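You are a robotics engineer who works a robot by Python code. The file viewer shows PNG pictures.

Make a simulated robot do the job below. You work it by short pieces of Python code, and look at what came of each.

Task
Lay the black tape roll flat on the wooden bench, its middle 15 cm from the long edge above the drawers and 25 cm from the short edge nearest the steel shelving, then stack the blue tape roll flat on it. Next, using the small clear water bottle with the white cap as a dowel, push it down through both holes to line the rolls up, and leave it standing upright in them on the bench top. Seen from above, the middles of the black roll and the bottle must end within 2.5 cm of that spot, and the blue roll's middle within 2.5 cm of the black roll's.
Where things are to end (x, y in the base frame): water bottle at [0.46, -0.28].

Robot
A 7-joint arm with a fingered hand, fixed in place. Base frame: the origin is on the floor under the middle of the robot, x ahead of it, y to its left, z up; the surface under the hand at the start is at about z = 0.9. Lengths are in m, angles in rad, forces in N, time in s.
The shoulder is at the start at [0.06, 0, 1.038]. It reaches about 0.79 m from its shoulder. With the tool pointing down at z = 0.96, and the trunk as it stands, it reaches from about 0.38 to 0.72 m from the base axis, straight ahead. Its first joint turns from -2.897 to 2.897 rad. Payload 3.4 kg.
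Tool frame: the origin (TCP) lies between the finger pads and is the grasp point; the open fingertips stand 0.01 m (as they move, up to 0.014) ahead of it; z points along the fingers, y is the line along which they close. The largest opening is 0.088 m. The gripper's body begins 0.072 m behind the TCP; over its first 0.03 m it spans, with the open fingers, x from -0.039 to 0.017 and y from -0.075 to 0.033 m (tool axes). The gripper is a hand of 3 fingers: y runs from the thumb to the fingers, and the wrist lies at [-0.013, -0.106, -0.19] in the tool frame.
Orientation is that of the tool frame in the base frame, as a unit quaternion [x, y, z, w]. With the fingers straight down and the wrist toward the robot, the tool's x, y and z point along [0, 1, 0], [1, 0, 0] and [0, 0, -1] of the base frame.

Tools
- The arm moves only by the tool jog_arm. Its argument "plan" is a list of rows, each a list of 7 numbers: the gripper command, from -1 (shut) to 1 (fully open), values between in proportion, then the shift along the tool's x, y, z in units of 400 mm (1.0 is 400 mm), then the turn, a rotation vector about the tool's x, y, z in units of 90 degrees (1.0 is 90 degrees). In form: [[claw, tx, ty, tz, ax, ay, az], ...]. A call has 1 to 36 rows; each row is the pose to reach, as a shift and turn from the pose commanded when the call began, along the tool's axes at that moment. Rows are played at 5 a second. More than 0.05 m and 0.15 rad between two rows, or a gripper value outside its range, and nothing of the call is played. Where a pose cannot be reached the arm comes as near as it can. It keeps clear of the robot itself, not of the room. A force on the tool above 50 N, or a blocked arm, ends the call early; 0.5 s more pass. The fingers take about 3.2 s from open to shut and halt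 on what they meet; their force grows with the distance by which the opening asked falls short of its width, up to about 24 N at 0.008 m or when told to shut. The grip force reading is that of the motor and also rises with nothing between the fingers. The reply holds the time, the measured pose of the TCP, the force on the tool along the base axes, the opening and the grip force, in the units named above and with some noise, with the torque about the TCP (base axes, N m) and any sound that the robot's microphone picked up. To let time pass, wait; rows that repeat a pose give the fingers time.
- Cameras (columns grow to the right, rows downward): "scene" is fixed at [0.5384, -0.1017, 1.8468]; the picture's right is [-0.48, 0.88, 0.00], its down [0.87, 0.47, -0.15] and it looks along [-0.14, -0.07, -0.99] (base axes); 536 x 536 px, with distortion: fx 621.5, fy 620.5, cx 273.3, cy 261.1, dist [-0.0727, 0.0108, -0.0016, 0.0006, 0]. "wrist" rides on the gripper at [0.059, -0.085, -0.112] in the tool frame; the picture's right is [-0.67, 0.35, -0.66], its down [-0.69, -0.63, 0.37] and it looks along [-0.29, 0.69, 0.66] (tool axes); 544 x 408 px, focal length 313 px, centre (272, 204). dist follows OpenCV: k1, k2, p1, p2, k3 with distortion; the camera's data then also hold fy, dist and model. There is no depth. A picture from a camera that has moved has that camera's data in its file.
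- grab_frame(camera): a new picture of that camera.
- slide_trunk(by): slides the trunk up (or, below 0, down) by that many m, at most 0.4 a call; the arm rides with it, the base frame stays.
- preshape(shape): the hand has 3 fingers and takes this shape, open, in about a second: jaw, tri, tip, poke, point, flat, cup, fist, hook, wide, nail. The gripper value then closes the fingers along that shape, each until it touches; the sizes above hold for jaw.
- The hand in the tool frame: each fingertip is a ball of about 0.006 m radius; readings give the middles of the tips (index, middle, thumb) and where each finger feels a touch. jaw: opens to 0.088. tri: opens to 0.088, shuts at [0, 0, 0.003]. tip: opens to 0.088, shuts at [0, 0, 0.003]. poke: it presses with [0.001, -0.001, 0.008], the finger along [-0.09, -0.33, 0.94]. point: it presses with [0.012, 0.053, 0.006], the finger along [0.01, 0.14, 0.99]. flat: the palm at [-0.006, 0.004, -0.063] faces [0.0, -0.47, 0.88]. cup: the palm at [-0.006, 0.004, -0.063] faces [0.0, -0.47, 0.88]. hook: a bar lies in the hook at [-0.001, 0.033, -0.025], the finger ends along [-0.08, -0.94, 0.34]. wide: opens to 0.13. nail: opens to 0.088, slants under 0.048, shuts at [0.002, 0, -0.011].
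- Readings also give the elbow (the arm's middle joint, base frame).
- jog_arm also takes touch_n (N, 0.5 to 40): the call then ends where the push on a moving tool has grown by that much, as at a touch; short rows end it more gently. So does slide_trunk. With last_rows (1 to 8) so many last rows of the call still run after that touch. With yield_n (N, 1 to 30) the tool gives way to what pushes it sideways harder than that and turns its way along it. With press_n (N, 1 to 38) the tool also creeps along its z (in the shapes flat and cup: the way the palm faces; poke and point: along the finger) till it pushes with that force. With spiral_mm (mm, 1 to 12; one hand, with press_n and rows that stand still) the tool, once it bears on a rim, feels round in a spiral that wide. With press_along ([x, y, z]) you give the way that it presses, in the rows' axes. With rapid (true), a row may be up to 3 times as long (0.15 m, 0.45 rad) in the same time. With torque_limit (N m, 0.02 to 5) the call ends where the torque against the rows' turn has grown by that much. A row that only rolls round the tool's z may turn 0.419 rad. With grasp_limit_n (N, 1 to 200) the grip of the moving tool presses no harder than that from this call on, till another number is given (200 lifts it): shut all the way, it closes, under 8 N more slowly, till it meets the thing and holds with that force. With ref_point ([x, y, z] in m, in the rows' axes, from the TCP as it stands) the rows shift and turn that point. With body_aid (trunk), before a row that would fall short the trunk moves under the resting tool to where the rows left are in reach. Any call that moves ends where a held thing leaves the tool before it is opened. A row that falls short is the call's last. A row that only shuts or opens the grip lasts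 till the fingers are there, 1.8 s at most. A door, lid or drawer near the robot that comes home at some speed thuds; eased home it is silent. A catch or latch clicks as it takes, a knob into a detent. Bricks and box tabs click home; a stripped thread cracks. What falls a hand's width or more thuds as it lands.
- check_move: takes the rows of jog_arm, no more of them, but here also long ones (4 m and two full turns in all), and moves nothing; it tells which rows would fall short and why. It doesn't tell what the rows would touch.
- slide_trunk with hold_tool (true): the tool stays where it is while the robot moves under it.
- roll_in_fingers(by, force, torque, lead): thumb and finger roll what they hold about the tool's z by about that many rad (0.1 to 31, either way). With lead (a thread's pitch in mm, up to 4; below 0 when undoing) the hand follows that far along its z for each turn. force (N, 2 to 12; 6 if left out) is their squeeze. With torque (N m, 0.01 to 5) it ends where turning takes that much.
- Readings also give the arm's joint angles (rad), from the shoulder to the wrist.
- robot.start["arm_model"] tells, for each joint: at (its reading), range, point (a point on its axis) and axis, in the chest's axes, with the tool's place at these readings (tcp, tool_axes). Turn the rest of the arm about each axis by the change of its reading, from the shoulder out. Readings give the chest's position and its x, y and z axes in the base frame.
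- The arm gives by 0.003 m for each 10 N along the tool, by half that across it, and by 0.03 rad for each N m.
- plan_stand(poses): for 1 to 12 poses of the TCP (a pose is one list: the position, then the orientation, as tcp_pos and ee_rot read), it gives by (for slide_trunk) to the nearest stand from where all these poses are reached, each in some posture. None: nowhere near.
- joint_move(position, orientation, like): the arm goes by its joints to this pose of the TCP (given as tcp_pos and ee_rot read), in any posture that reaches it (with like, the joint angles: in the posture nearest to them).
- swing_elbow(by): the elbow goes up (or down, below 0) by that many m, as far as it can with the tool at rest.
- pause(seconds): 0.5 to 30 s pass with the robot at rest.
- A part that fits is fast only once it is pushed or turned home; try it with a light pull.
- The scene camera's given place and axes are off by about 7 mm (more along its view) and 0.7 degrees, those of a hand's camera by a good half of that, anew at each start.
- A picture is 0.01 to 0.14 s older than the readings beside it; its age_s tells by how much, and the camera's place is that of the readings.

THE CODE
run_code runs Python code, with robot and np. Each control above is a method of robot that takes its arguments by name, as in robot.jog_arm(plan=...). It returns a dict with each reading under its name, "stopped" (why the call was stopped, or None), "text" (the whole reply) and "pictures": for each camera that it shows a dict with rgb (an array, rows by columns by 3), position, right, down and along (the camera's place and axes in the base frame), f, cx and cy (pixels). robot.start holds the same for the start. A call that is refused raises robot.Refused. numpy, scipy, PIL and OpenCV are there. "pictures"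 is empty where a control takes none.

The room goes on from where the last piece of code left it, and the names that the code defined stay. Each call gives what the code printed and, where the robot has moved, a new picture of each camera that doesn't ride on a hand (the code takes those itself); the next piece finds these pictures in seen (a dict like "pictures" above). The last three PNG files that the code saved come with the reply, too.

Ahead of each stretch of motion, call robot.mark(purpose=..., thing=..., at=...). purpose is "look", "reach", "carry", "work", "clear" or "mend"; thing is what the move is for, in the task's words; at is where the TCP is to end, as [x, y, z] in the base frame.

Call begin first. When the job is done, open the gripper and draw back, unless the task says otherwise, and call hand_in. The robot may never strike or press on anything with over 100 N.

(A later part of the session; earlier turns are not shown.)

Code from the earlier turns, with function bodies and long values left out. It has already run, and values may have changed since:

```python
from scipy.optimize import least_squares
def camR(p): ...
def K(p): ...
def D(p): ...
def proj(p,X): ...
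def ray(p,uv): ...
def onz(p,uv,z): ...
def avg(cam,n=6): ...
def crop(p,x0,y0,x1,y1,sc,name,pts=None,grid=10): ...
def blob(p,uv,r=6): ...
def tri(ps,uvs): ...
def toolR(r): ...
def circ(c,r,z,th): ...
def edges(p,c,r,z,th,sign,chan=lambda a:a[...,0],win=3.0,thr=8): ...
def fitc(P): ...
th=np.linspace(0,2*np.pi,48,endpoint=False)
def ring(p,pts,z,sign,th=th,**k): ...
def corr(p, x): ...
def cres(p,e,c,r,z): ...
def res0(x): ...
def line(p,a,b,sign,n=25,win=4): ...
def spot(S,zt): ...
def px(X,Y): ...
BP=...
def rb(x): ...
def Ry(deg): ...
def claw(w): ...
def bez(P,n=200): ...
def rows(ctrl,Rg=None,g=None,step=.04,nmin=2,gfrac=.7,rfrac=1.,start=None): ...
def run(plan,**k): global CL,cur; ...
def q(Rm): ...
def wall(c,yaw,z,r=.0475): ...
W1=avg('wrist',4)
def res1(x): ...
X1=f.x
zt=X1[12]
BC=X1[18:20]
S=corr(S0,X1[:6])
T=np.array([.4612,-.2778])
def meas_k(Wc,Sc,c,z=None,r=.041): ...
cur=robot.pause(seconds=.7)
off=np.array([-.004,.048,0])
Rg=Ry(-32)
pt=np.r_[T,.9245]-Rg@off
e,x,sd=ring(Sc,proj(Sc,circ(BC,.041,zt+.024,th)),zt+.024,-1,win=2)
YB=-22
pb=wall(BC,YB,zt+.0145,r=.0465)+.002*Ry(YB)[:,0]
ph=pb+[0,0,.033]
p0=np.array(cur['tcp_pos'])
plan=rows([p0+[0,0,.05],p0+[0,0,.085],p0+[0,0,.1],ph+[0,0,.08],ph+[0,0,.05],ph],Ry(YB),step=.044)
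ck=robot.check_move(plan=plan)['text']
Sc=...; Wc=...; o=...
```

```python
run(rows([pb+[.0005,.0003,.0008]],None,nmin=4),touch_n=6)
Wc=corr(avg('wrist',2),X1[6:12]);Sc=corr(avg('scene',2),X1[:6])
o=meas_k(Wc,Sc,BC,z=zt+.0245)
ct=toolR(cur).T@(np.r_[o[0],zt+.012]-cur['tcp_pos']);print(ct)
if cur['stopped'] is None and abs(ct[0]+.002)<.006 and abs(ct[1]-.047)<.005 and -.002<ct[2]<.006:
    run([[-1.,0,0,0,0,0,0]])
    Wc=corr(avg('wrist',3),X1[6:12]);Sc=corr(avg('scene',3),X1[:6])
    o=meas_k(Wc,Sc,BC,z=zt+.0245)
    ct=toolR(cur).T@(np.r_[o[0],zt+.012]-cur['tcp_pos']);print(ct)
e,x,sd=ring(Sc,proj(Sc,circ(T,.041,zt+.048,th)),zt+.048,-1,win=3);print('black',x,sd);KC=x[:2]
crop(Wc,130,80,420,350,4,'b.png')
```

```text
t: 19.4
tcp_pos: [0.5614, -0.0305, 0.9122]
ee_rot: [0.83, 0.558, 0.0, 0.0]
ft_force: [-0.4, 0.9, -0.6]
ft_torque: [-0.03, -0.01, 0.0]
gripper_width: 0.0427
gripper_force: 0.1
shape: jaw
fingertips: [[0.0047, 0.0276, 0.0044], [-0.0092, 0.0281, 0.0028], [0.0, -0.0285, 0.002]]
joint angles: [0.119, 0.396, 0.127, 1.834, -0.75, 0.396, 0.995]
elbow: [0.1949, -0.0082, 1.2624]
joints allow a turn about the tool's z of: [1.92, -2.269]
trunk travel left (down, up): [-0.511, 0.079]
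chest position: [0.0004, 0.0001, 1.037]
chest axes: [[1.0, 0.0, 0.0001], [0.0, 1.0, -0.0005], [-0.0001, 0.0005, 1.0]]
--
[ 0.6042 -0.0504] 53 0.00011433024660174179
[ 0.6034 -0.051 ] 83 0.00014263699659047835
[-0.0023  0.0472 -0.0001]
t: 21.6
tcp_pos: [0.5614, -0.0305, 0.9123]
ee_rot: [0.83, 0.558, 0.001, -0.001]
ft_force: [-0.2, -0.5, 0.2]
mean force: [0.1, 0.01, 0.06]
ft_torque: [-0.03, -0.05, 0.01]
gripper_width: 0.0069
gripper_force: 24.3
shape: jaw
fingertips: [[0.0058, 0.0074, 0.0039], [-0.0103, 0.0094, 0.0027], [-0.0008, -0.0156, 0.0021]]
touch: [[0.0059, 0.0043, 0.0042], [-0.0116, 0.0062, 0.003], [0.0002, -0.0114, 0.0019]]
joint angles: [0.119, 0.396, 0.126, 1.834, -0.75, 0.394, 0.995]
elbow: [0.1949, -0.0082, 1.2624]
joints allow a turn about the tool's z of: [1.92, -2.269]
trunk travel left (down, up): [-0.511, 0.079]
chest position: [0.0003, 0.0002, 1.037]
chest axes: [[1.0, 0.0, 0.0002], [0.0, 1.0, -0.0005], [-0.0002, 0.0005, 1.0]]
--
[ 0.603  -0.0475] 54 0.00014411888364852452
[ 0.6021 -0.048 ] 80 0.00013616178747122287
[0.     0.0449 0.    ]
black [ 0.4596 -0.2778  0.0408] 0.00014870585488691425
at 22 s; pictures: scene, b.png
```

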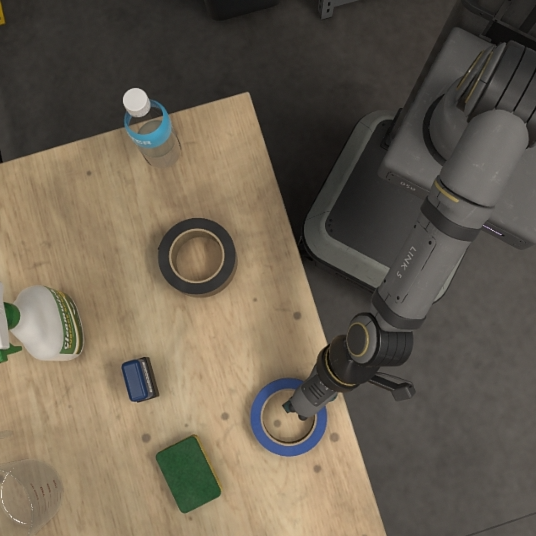

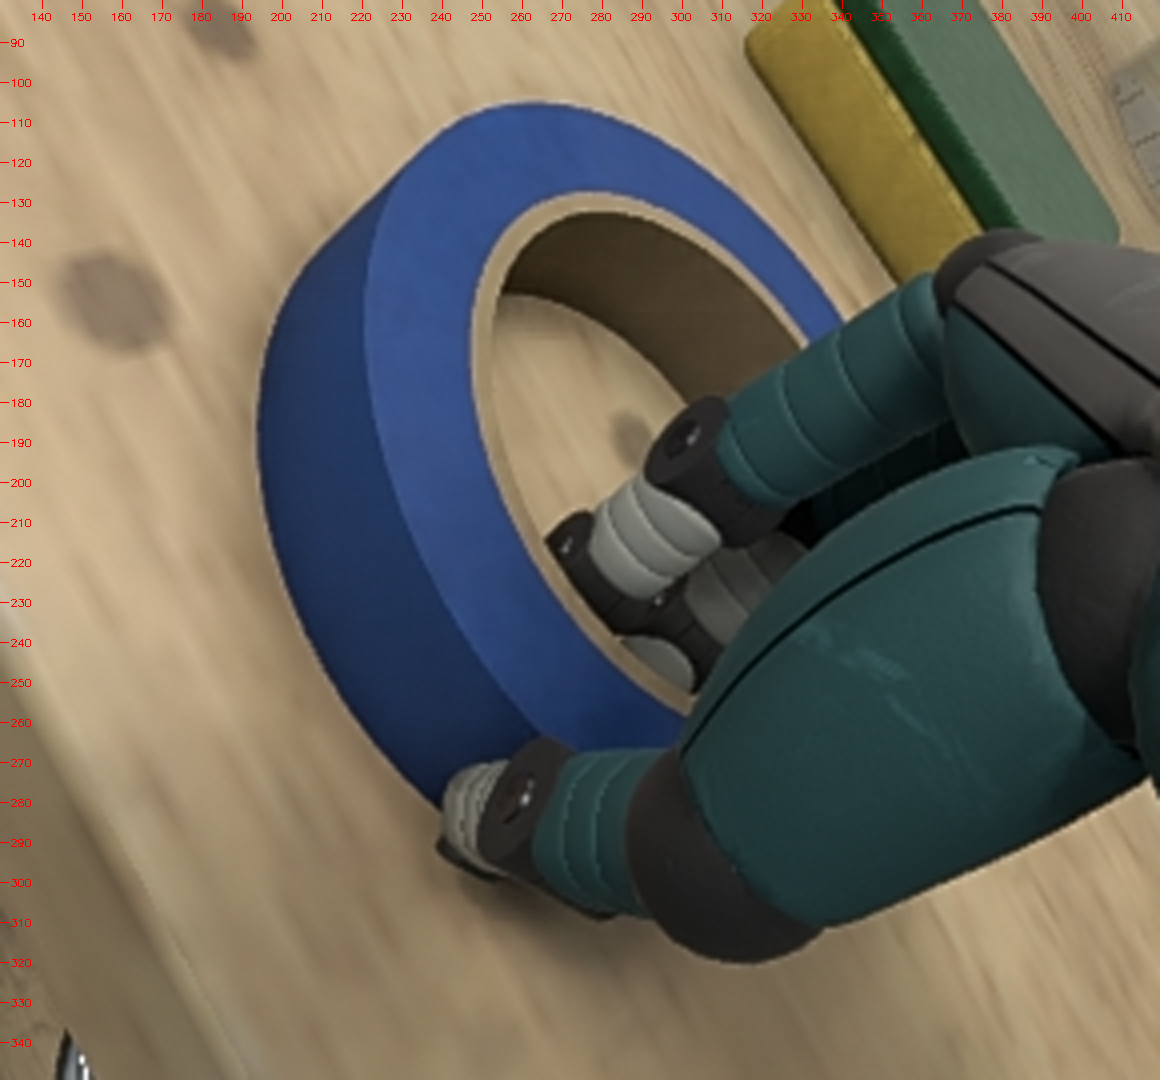

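```python
off=np.array([-.0005,.045,0]);Rg=Ry(-34);pt=np.r_[KC,.9123+.048]-Rg@off
robot.mark(purpose='carry',thing='blue tape roll',at=pt.tolist())
p0=np.array(cur['tcp_pos'])
run(rows([p0+[0,0,.06],p0+[0,0,.11],pt+[0,0,.075],pt+[0,0,.025]],Rg,step=.038))
Wc=corr(avg('wrist',3),X1[6:12]);Sc=corr(avg('scene',3),X1[:6]);W4=Wc
z=cur['tcp_pos'][2]+.0125
o=meas_k(Wc,Sc,KC,z=z)
crop(Wc,0,0,544,408,2,'b.png',np.vstack([proj(Wc,circ(KC,.041,z,th)),proj(Wc,circ(KC,.0572,zt,th))]),grid=20)
```

```text
t: 25.3
tcp_pos: [0.4243, -0.2544, 0.9884]
ee_rot: [0.881, 0.473, -0.002, -0.002]
ft_force: [0.2, -0.2, -1.4]
ft_torque: [0.02, 0.04, 0.01]
gripper_width: 0.0061
gripper_force: 24.1
shape: jaw
fingertips: [[0.0052, 0.0084, 0.0039], [-0.0072, 0.0096, 0.0037], [0.0006, -0.0149, 0.0025]]
touch: [[0.0046, 0.0053, 0.005], [-0.0077, 0.0054, 0.0025], [0.0, -0.0113, 0.003]]
joint angles: [0.656, 0.065, 0.002, 2.0, 0.089, 0.44, -0.138]
elbow: [0.102, -0.0308, 1.2944]
joints allow a turn about the tool's z of: [0.0, 0.0]
trunk travel left (down, up): [-0.511, 0.079]
chest position: [0.0001, -0.0002, 1.037]
chest axes: [[1.0, 0.0, 0.0004], [0.0, 1.0, -0.0002], [-0.0004, 0.0002, 1.0]]
--
[ 0.4619 -0.2768] 24 0.00015346923224921274
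[ 0.4615 -0.2791] 77 0.0002900551596178025
at 25 s; pictures: scene, b.png
```

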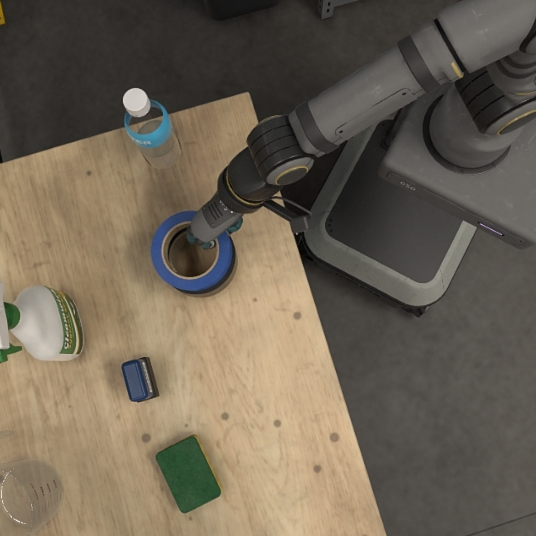

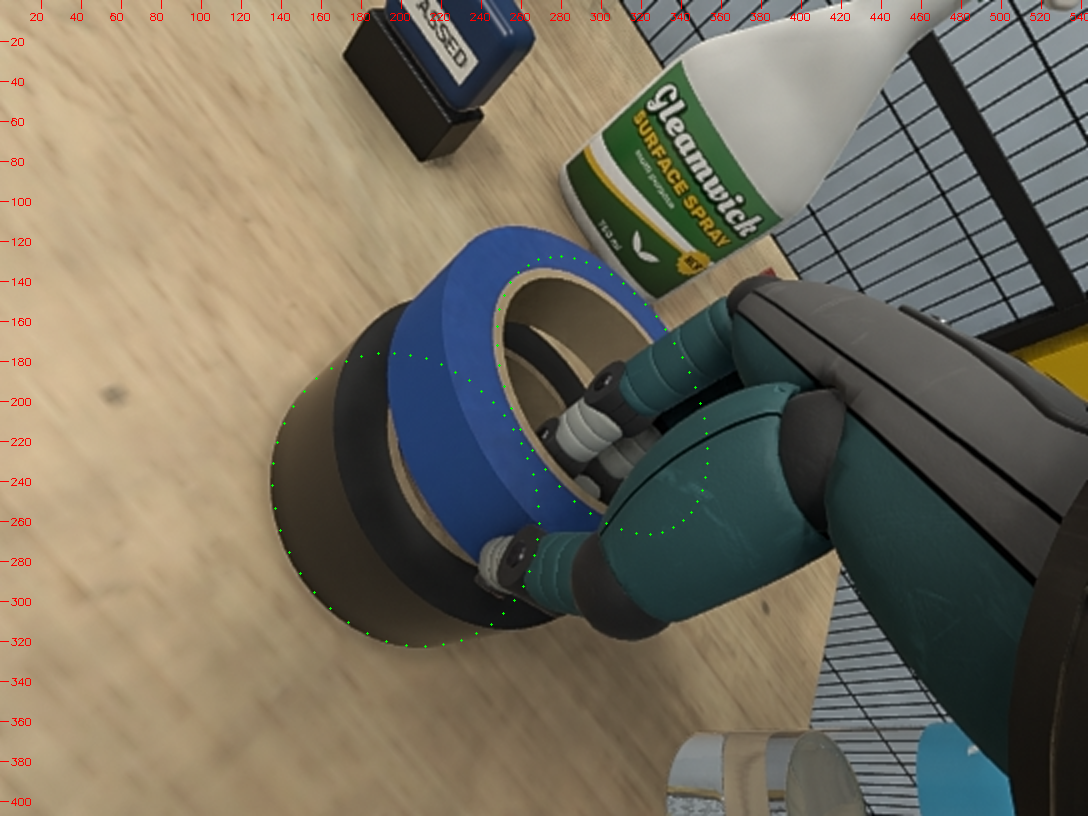

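```python
print(pt)
run(rows([[.4228,-.2538,.9608]],None,nmin=5),touch_n=6)
Wc=corr(avg('wrist',3),X1[6:12]);Sc=corr(avg('scene',3),X1[:6]);W5=Wc
o=meas_k(Wc,Sc,KC,z=zt+.0725)
crop(Wc,0,0,544,408,2,'b.png',np.vstack([proj(Wc,circ(KC,.041,zt+.0725,th)),proj(Wc,circ(KC,.0572,zt,th))]),grid=20)
crop(W4,320,340,520,408,6,'a.png')
```

```text
[ 0.4226 -0.2522  0.9603]
t: 26.9
tcp_pos: [0.4217, -0.2541, 0.9605]
ee_rot: [0.881, 0.472, -0.001, 0.0]
ft_force: [0.0, -0.2, 2.0]
ft_torque: [0.01, -0.03, -0.01]
gripper_width: 0.0063
gripper_force: 24.2
shape: jaw
fingertips: [[0.0053, 0.0068, 0.0043], [-0.0084, 0.0082, 0.0026], [0.0019, -0.015, 0.0019]]
touch: [[0.0047, 0.0043, 0.0038], [-0.0084, 0.0044, 0.0028], [0.0016, -0.0106, 0.0025]]
joint angles: [0.661, 0.101, 0.003, 2.054, 0.117, 0.346, -0.169]
elbow: [0.1085, -0.0376, 1.296]
joints allow a turn about the tool's z of: [0.0, 0.0]
trunk travel left (down, up): [-0.511, 0.079]
chest position: [-0.0001, -0.0001, 1.0371]
chest axes: [[1.0, 0.0, 0.0005], [0.0, 1.0, -0.0003], [-0.0005, 0.0003, 1.0]]
--
[ 0.4563 -0.2813] 50 5.326678933677276e-05
[ 0.4565 -0.2815] 79 9.304677905449393e-05
at 27 s; pictures: scene, b.png, a.png
```

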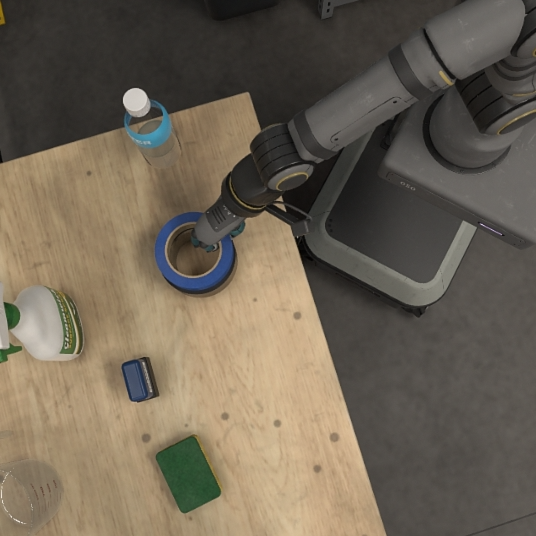

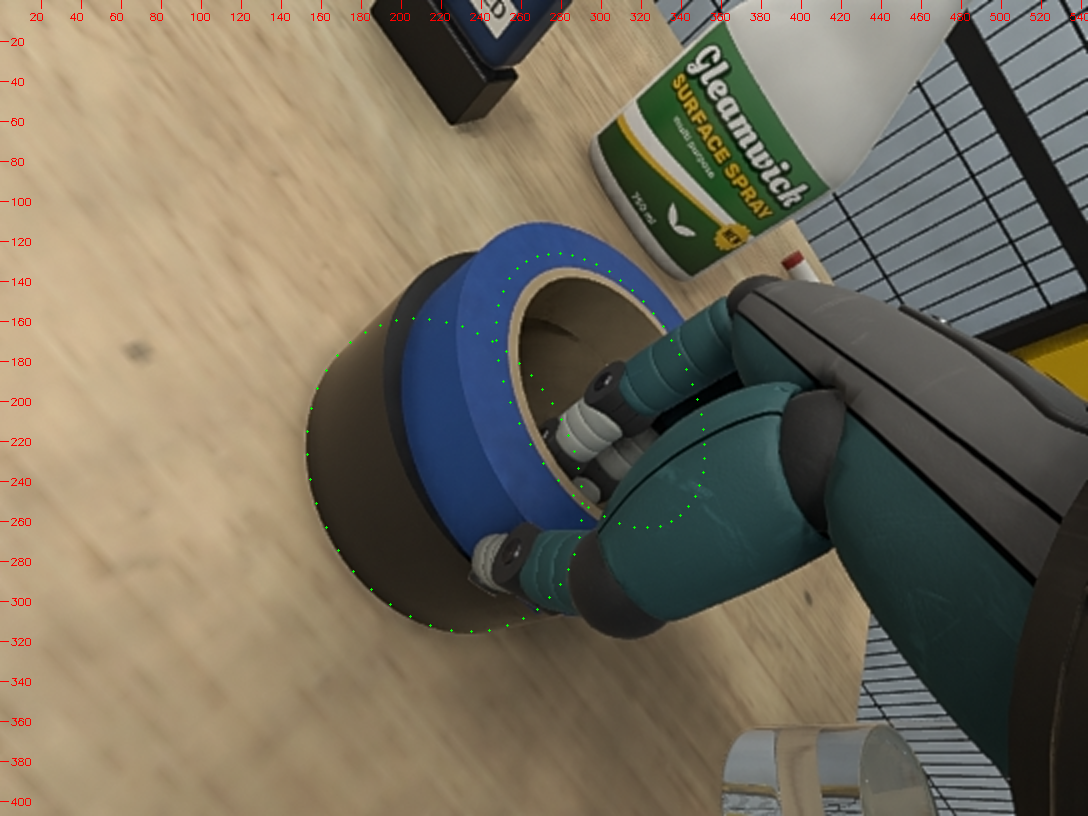

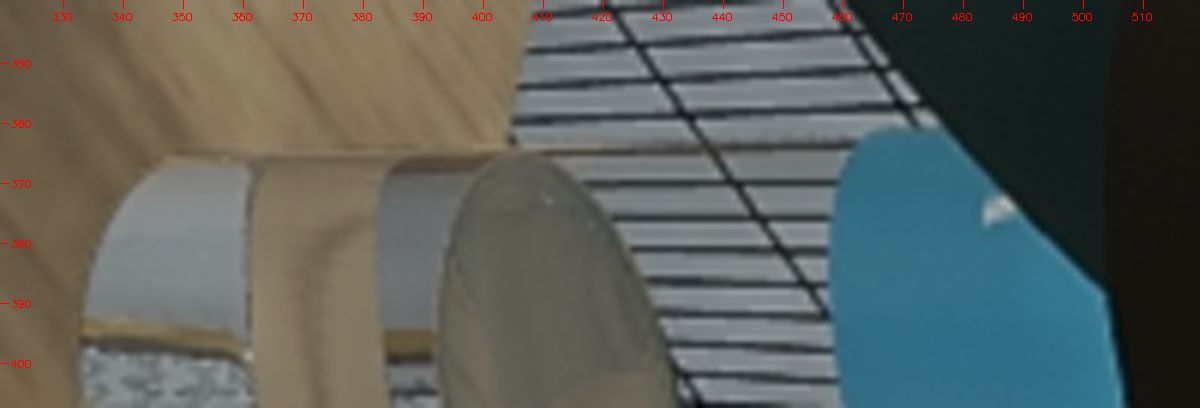

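```python
def px4(X,Y): return (320+X/6-.5,340+Y/6-.5)
BW={'water':[px4(441,400),px4(440,310),px4(455,220),px4(485,168),px4(522,153),px4(575,178),px4(620,245),px4(655,325),px4(677,400)],
    'labbot':[px4(840,400),px4(830,310),px4(829,230),px4(845,160),px4(870,133)],
    'base':[px4(78,390),px4(84,310),px4(108,230),px4(145,175)]}
def rb(x):
    c=x[:2];r=[]
    for n,z,rad in [('captop',x[2],x[7]),('capbot',x[3],x[7]),('labtop',x[4],x[10]),('labbot',x[5],x[8]),('water',x[6],x[9])]:
        r.append(cres(S,np.array(BP[n]),c,rad,z))
        if n in BW: r.append(cres(W4,np.array(BW[n]),c,rad,z))
    return np.concatenate(r)*1000
f=least_squares(rb,[.334,-.419,1.097,1.08,1.03,.99,.95,.016,.029,.028,.027],x_scale=.01);print(f.x,f.fun.std());B=f.x
pts=lambda p:np.vstack([proj(p,circ(B,rad,z,th)) for z,rad in zip([*B[2:7],zt],[B[7],B[7],B[10],B[8],B[9],B[8]])])
crop(W4,320,340,520,408,6,'a.png',pts(W4));crop(Sc,105,75,205,180,8,'b.png',pts(Sc))
```

```text
[ 0.3338 -0.4185  1.1006  1.0794  1.0449  1.0043  0.9579  0.0159  0.0314  0.0291  0.0265] 0.385380210034527
at 27 s; pictures: a.png, b.png
```

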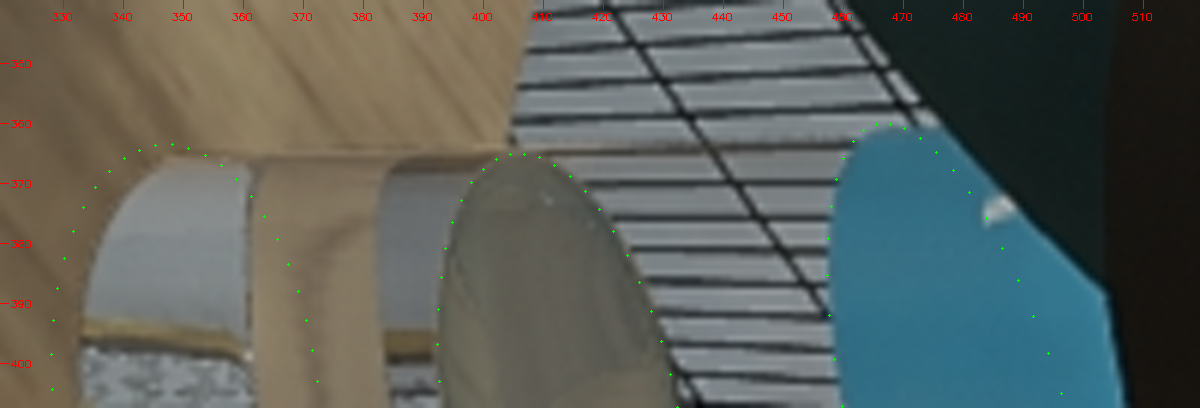

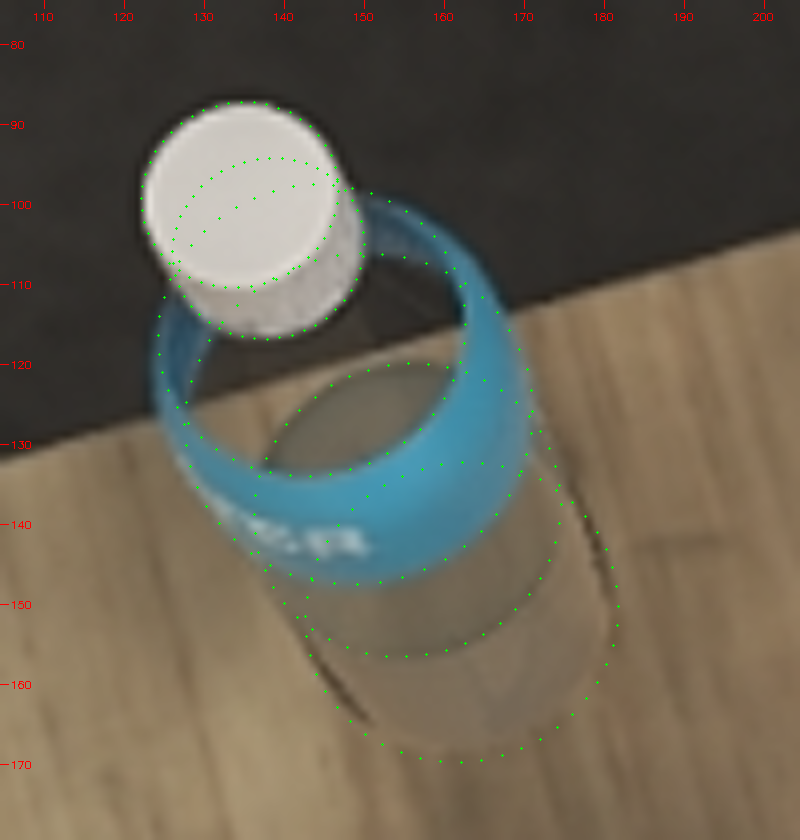

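```python
p0=np.array(cur['tcp_pos'])
robot.mark(purpose='clear',thing='blue tape roll',at=(p0+[0,0,.05]).tolist())
run([[claw(.040),0,0,0,0,0,0]])
p0=np.array(cur['tcp_pos']);YW=-45
pw_=np.r_[B[:2],1.092]+.0015*Ry(YW)[:,0];ph=pw_+[0,0,.04]
plan=rows([p0+[0,0,.1],p0+[0,0,.2],p0+[0,0,.25],ph+[0,0,.075],ph],Ry(YW),claw(.058),step=.046,gfrac=.9)
for r_ in plan:
    P=p0+toolR(cur)@np.array(r_[1:4])*.4;print(P,round(np.linalg.norm(P[:2]-B[:2]),3))
ck=robot.check_move(plan=plan)['text'];print(ck)
if 'every row' in ck and cur['gripper_width']>.035:
    robot.mark(purpose='reach',thing='water bottle',at=pw_.tolist())
    run(plan)
    Wc=corr(avg('wrist',3),X1[6:12]);Sc=corr(avg('scene',3),X1[:6]);W6=Wc
    crop(Wc,0,0,544,408,2,'b.png',pts(Wc),grid=20)
    e,x,sd=ring(Sc,proj(Sc,circ([.4565,-.2815],.041,zt+.0725,th)),zt+.0725,-1,win=3);print('blue',x,sd);BC=x[:2]
    crop(Sc,140,195,260,315,7,'a.png',np.vstack([e,proj(Sc,circ(KC,.0572,zt,th))]))
```

```text
t: 28.5
tcp_pos: [0.4208, -0.2547, 0.9594]
ee_rot: [0.881, 0.472, -0.003, -0.001]
ft_force: [-0.2, 1.2, 0.0]
mean force: [0.27, -0.31, 0.86]
ft_torque: [0.0, -0.01, -0.01]
gripper_width: 0.0395
gripper_force: 0.0
shape: jaw
fingertips: [[0.0051, 0.0258, 0.004], [-0.0092, 0.0258, 0.0027], [0.0, -0.0268, 0.0029]]
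joint angles: [0.66, 0.103, 0.003, 2.056, 0.115, 0.346, -0.166]
elbow: [0.1085, -0.0376, 1.296]
joints allow a turn about the tool's z of: [0.0, 0.0]
trunk travel left (down, up): [-0.511, 0.079]
chest position: [0.0, -0.0002, 1.037]
chest axes: [[1.0, 0.0, 0.0005], [0.0, 1.0, -0.0002], [-0.0005, 0.0002, 1.0]]
--
[ 0.4208 -0.2547  0.9659] 0.185
[ 0.4208 -0.2547  0.9842] 0.185
[ 0.4207 -0.2548  1.0119] 0.185
[ 0.4204 -0.2554  1.0471] 0.185
[ 0.4189 -0.2583  1.0875] 0.181
[ 0.4139 -0.2677  1.1298] 0.171
[ 0.4017 -0.2909  1.1653] 0.145
[ 0.3831 -0.3261  1.1823] 0.105
[ 0.3642 -0.3618  1.1826] 0.064
[ 0.3486 -0.3913  1.1721] 0.031
[ 0.3385 -0.4104  1.155 ] 0.009
[ 0.3351 -0.4169  1.1385] 0.002
[ 0.3348 -0.4174  1.132 ] 0.002
every row is in reach
fingertips at the last pose, as now bent (base frame): [[0.356, -0.432, 1.127], [0.346, -0.442, 1.128], [0.315, -0.398, 1.128]]
t: 31.6
tcp_pos: [0.334, -0.4178, 1.1313]
ee_rot: [0.925, 0.381, 0.002, 0.0]
ft_force: [-0.2, 0.4, 0.4]
ft_torque: [0.03, 0.04, -0.01]
gripper_width: 0.058
gripper_force: 0.0
shape: jaw
fingertips: [[0.0064, 0.0342, 0.0042], [-0.009, 0.0343, 0.0032], [0.0, -0.0352, 0.0029]]
joint angles: [0.89, 0.22, -0.223, 1.351, 0.283, 0.967, -0.389]
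elbow: [0.1097, -0.0733, 1.2842]
joints allow a turn about the tool's z of: [1.745, -1.047]
trunk travel left (down, up): [-0.511, 0.079]
chest position: [-0.0001, -0.0004, 1.0371]
chest axes: [[1.0, 0.0, 0.0005], [0.0, 1.0, 0.0], [-0.0005, 0.0, 1.0]]
--
blue [ 0.4564 -0.2814  0.041 ] 0.00013389443338350073
at 32 s; pictures: scene, b.png, a.png
```

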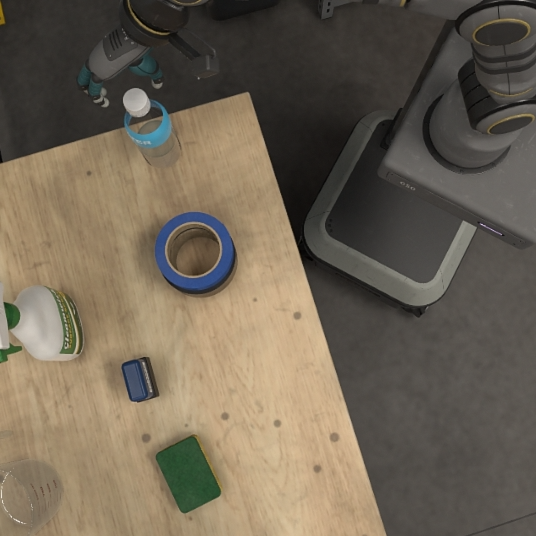

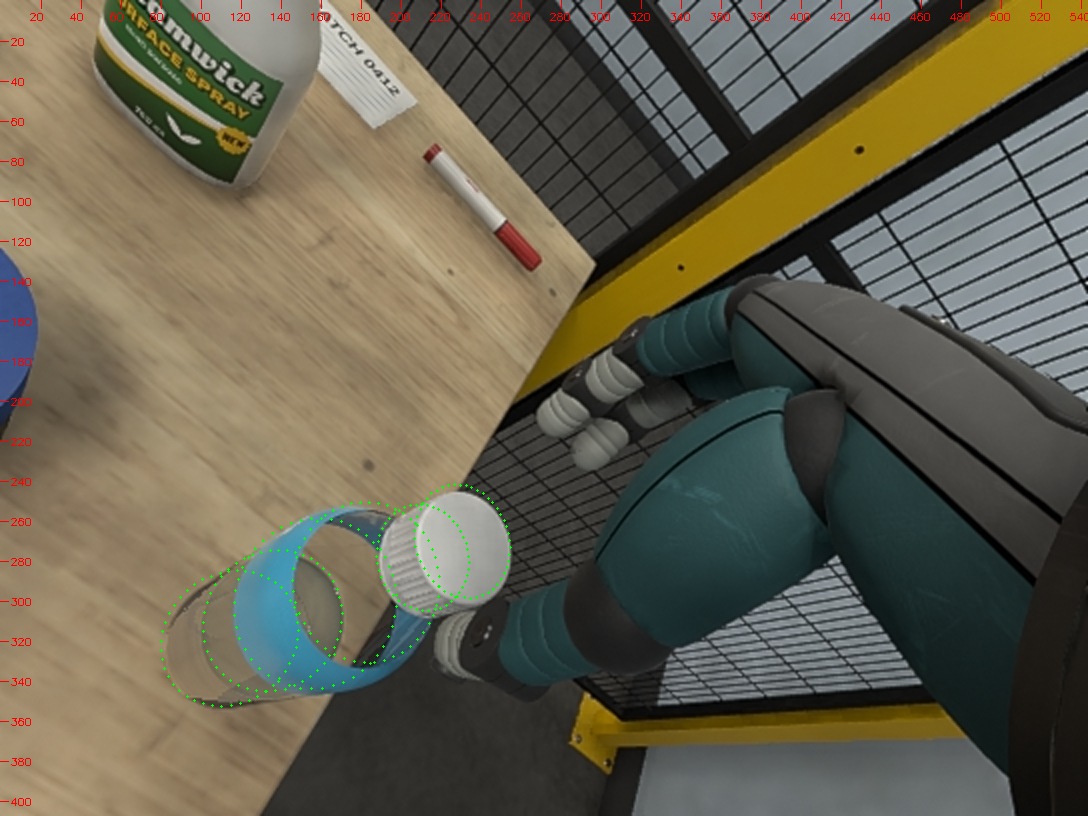

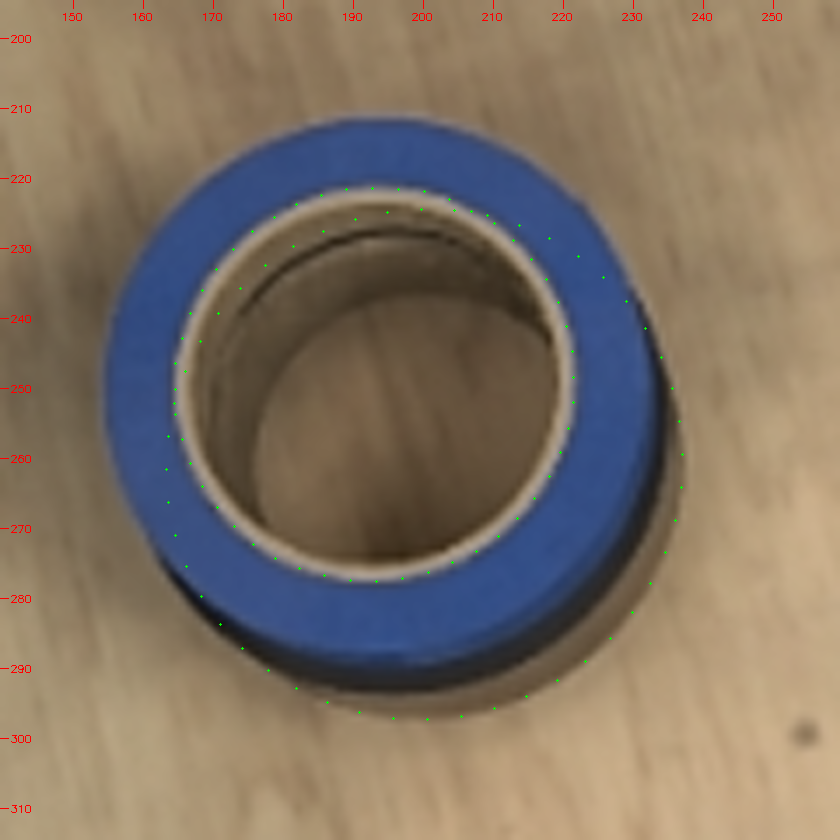

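```python
crop(W6,175,230,270,320,10,'a.png')
ew=edges(W6,B,.0158,B[2],np.radians(np.linspace(-150,40,30)),-1,chan=lambda a:a[...,2],win=5,thr=15)
es=edges(Sc,B,.0158,B[2],np.radians(np.linspace(-200,-40,30)),-1,chan=lambda a:a[...,2],win=2,thr=15)
eb=edges(W6,B,.0158,B[3],np.radians(np.linspace(30,160,20)),-1,chan=lambda a:a[...,2],win=4,thr=8)
f=least_squares(lambda x:np.r_[cres(W6,ew,x,x[2],x[3]),cres(Sc,es,x,x[2],x[3]),cres(Sc,np.array(BP['captop']),x,x[2],x[3]),cres(W6,eb,x,x[2],x[4])]*1000,[*B[:2],.0158,B[2],B[3]],loss='soft_l1',f_scale=.3,x_scale=.01);print(f.x,f.fun.std(),len(ew),len(es),len(eb));CP=f.x
crop(W6,175,230,270,320,10,'a.png',np.vstack([proj(W6,circ(CP,CP[2],z,th)) for z in CP[3:]]))
```

```text
[ 0.3328 -0.4199  0.0154  1.0987  1.0764] 0.5202777765127572 30 30 20
at 32 s; pictures: a.png
```

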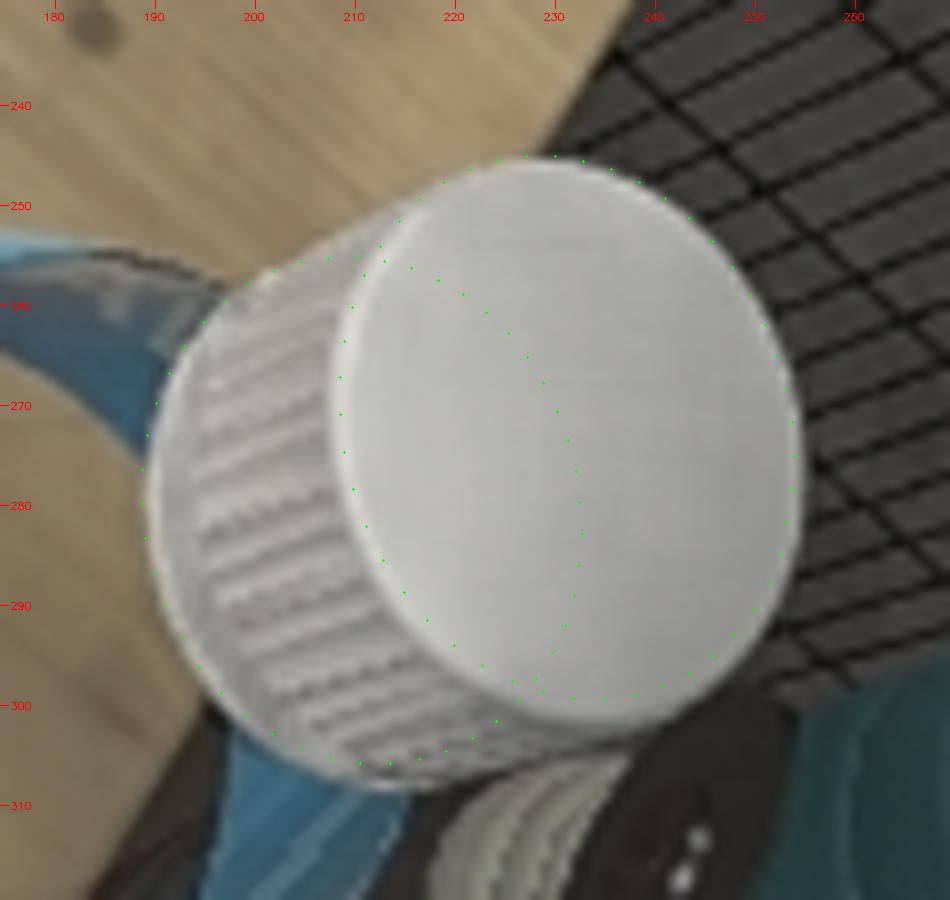

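```python
CC=np.array([.3325,-.4198]);pw_=np.r_[CC,1.0915]+.0013*Ry(YW)[:,0]
robot.mark(purpose='reach',thing='water bottle',at=pw_.tolist())
run(rows([pw_+[0,0,.02],pw_],None,claw(.05),nmin=5,gfrac=1),touch_n=4)
Wc=corr(avg('wrist',3),X1[6:12]);W7=Wc
ct=toolR(cur).T@(np.r_[CC,1.0885]-cur['tcp_pos']);print(ct)
def bpts(p,c,dz=0): return np.vstack([proj(p,circ(c,r,z+dz,th)) for r,z in ((.0157,1.0987),(.0157,1.077),(.031,1.0035),(.029,.9575),(.030,zt+.002))])
crop(Wc,0,0,544,408,2,'b.png',bpts(Wc,CC),grid=20)
```

```text
t: 33.8
tcp_pos: [0.3327, -0.419, 1.0928]
ee_rot: [0.925, 0.381, 0.002, 0.0]
ft_force: [-0.4, 0.3, -0.3]
ft_torque: [0.0, 0.0, -0.01]
gripper_width: 0.0497
gripper_force: 0.1
shape: jaw
fingertips: [[0.0053, 0.0299, 0.0037], [-0.0089, 0.0308, 0.0033], [0.0001, -0.0307, 0.0033]]
joint angles: [0.892, 0.215, -0.218, 1.485, 0.307, 0.843, -0.433]
elbow: [0.1093, -0.0721, 1.2884]
joints allow a turn about the tool's z of: [1.92, -1.222]
trunk travel left (down, up): [-0.511, 0.079]
chest position: [-0.0001, -0.0004, 1.0371]
chest axes: [[1.0, 0.0, 0.0006], [0.0, 1.0, 0.0], [-0.0006, 0.0, 1.0]]
--
[-0.0007  0.0004  0.0043]
at 34 s; pictures: scene, b.png
```

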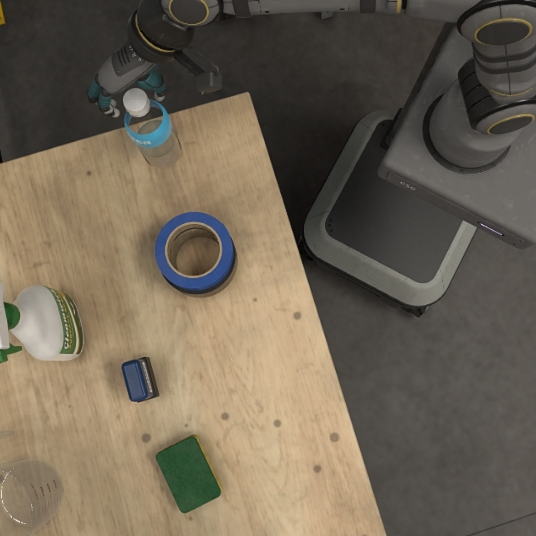

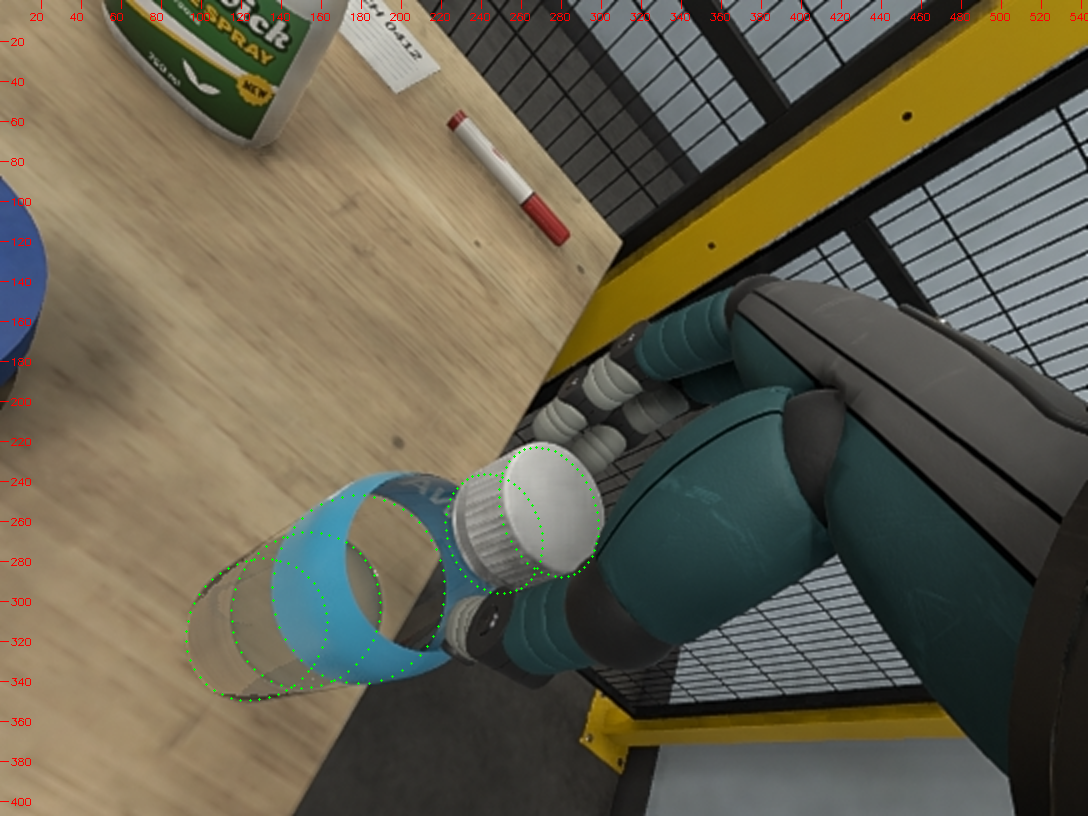

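```python
run([[-1.,0,0,0,0,0,0]],grasp_limit_n=16)
Wc=corr(avg('wrist',3),X1[6:12]);W8=Wc;r8=cur
crop(Wc,70,170,340,370,4,'b.png',bpts(Wc,CC),grid=20)
```

```text
t: 35.7
tcp_pos: [0.3324, -0.4181, 1.09]
ee_rot: [0.925, 0.381, 0.002, 0.0]
ft_force: [0.2, -0.3, -0.8]
mean force: [0.18, -0.08, 0.02]
ft_torque: [0.02, 0.0, 0.0]
gripper_width: 0.0224
gripper_force: 11.5
shape: jaw
fingertips: [[0.0062, 0.0166, 0.0046], [-0.0093, 0.0154, 0.0032], [0.0001, -0.0193, 0.0029]]
touch: [[0.005, 0.0145, 0.0044], [-0.0059, 0.0113, 0.0029], [-0.0001, -0.0163, 0.0021]]
joint angles: [0.894, 0.213, -0.218, 1.489, 0.309, 0.84, -0.436]
elbow: [0.1086, -0.0742, 1.2845]
joints allow a turn about the tool's z of: [1.92, -1.222]
trunk travel left (down, up): [-0.511, 0.079]
chest position: [-0.0001, -0.0003, 1.0372]
chest axes: [[1.0, 0.0, 0.0005], [0.0, 1.0, 0.0001], [-0.0005, -0.0001, 1.0]]
--
at 36 s; pictures: scene, b.png
```

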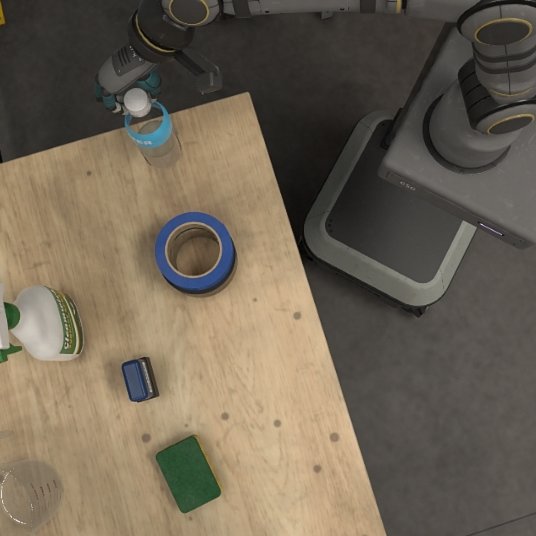

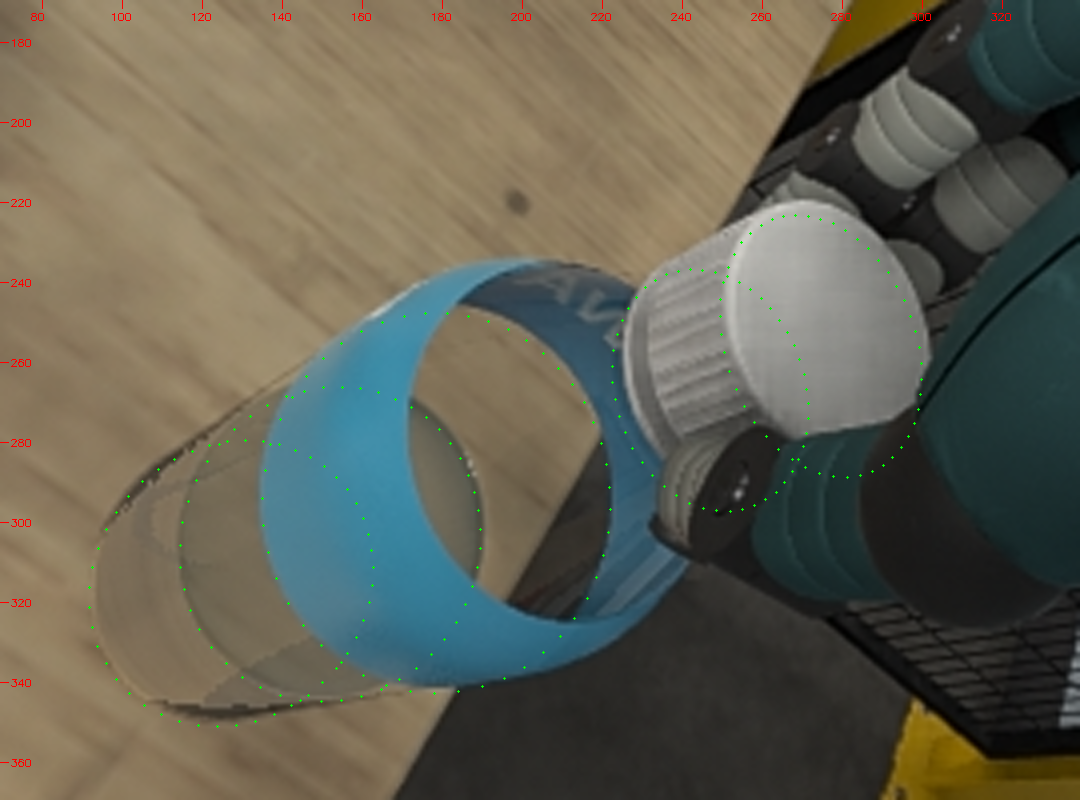

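```python
p0=np.array(cur['tcp_pos']);HC=(KC+BC)/2;pt=p0+np.r_[HC-CC,0];print(HC,pt)
ph=pt+[0,0,.0725+.025]
plan=rows([p0+[0,0,.08],p0+[0,0,.15],ph+[0,0,.045],ph],None,step=.03)
for r_ in plan:
    P=p0+toolR(cur)@np.array(r_[1:4])*.4;print(round(P[2]-p0[2],3),round(np.linalg.norm(P[:2]-pt[:2]),3),end=' | ')
ck=robot.check_move(plan=plan)['text'];print(ck)
if 'every row' in ck:
    robot.mark(purpose='carry',thing='water bottle',at=ph.tolist())
    run(plan)
    Wc=corr(avg('wrist',4),X1[6:12]);Sc=corr(avg('scene',4),X1[:6]);W9=Wc
    d=np.array(cur['tcp_pos'])-p0
    crop(Wc,40,170,340,408,4,'b.png',np.vstack([bpts(Wc,CC+d[:2],d[2]),proj(Wc,circ(BC,.041,zt+.0725,th))]),grid=20)
    crop(Sc,110,170,260,315,7,'a.png',bpts(Sc,CC+d[:2],d[2]))
```

```text
[ 0.458  -0.2796] [ 0.4579 -0.2779  1.09  ]
0.004 0.188 | 0.014 0.188 | 0.03 0.188 | 0.05 0.185 | 0.073 0.179 | 0.095 0.164 | 0.112 0.142 | 0.122 0.116 | 0.127 0.088 | 0.128 0.062 | 0.124 0.038 | 0.118 0.019 | 0.11 0.006 | 0.101 0.0 | 0.097 0.0 | every row is in reach
fingertips at the last pose, as now bent (base frame): [[0.475, -0.286, 1.185], [0.464, -0.296, 1.186], [0.445, -0.264, 1.186]]
t: 39.3
tcp_pos: [0.458, -0.2788, 1.1886]
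ee_rot: [0.925, 0.381, 0.001, 0.0]
ft_force: [-0.5, 0.1, -1.5]
ft_torque: [-0.03, -0.02, 0.03]
gripper_width: 0.0207
gripper_force: 15.7
shape: jaw
fingertips: [[0.0062, 0.0166, 0.0046], [-0.009, 0.0143, 0.0035], [0.0001, -0.0193, 0.0029]]
touch: [[0.0059, 0.014, 0.0045], [-0.0067, 0.0116, 0.003], [-0.0003, -0.0166, 0.0036]]
joint angles: [0.48, 0.187, -0.14, 1.203, -0.091, 1.117, 0.195]
elbow: [0.1299, -0.0441, 1.2874]
joints allow a turn about the tool's z of: [1.047, -1.222]
trunk travel left (down, up): [-0.511, 0.079]
chest position: [0.0001, -0.0001, 1.0372]
chest axes: [[1.0, 0.0, 0.0003], [0.0, 1.0, -0.0001], [-0.0003, 0.0001, 1.0]]
--
at 39 s; pictures: scene, b.png, a.png
```

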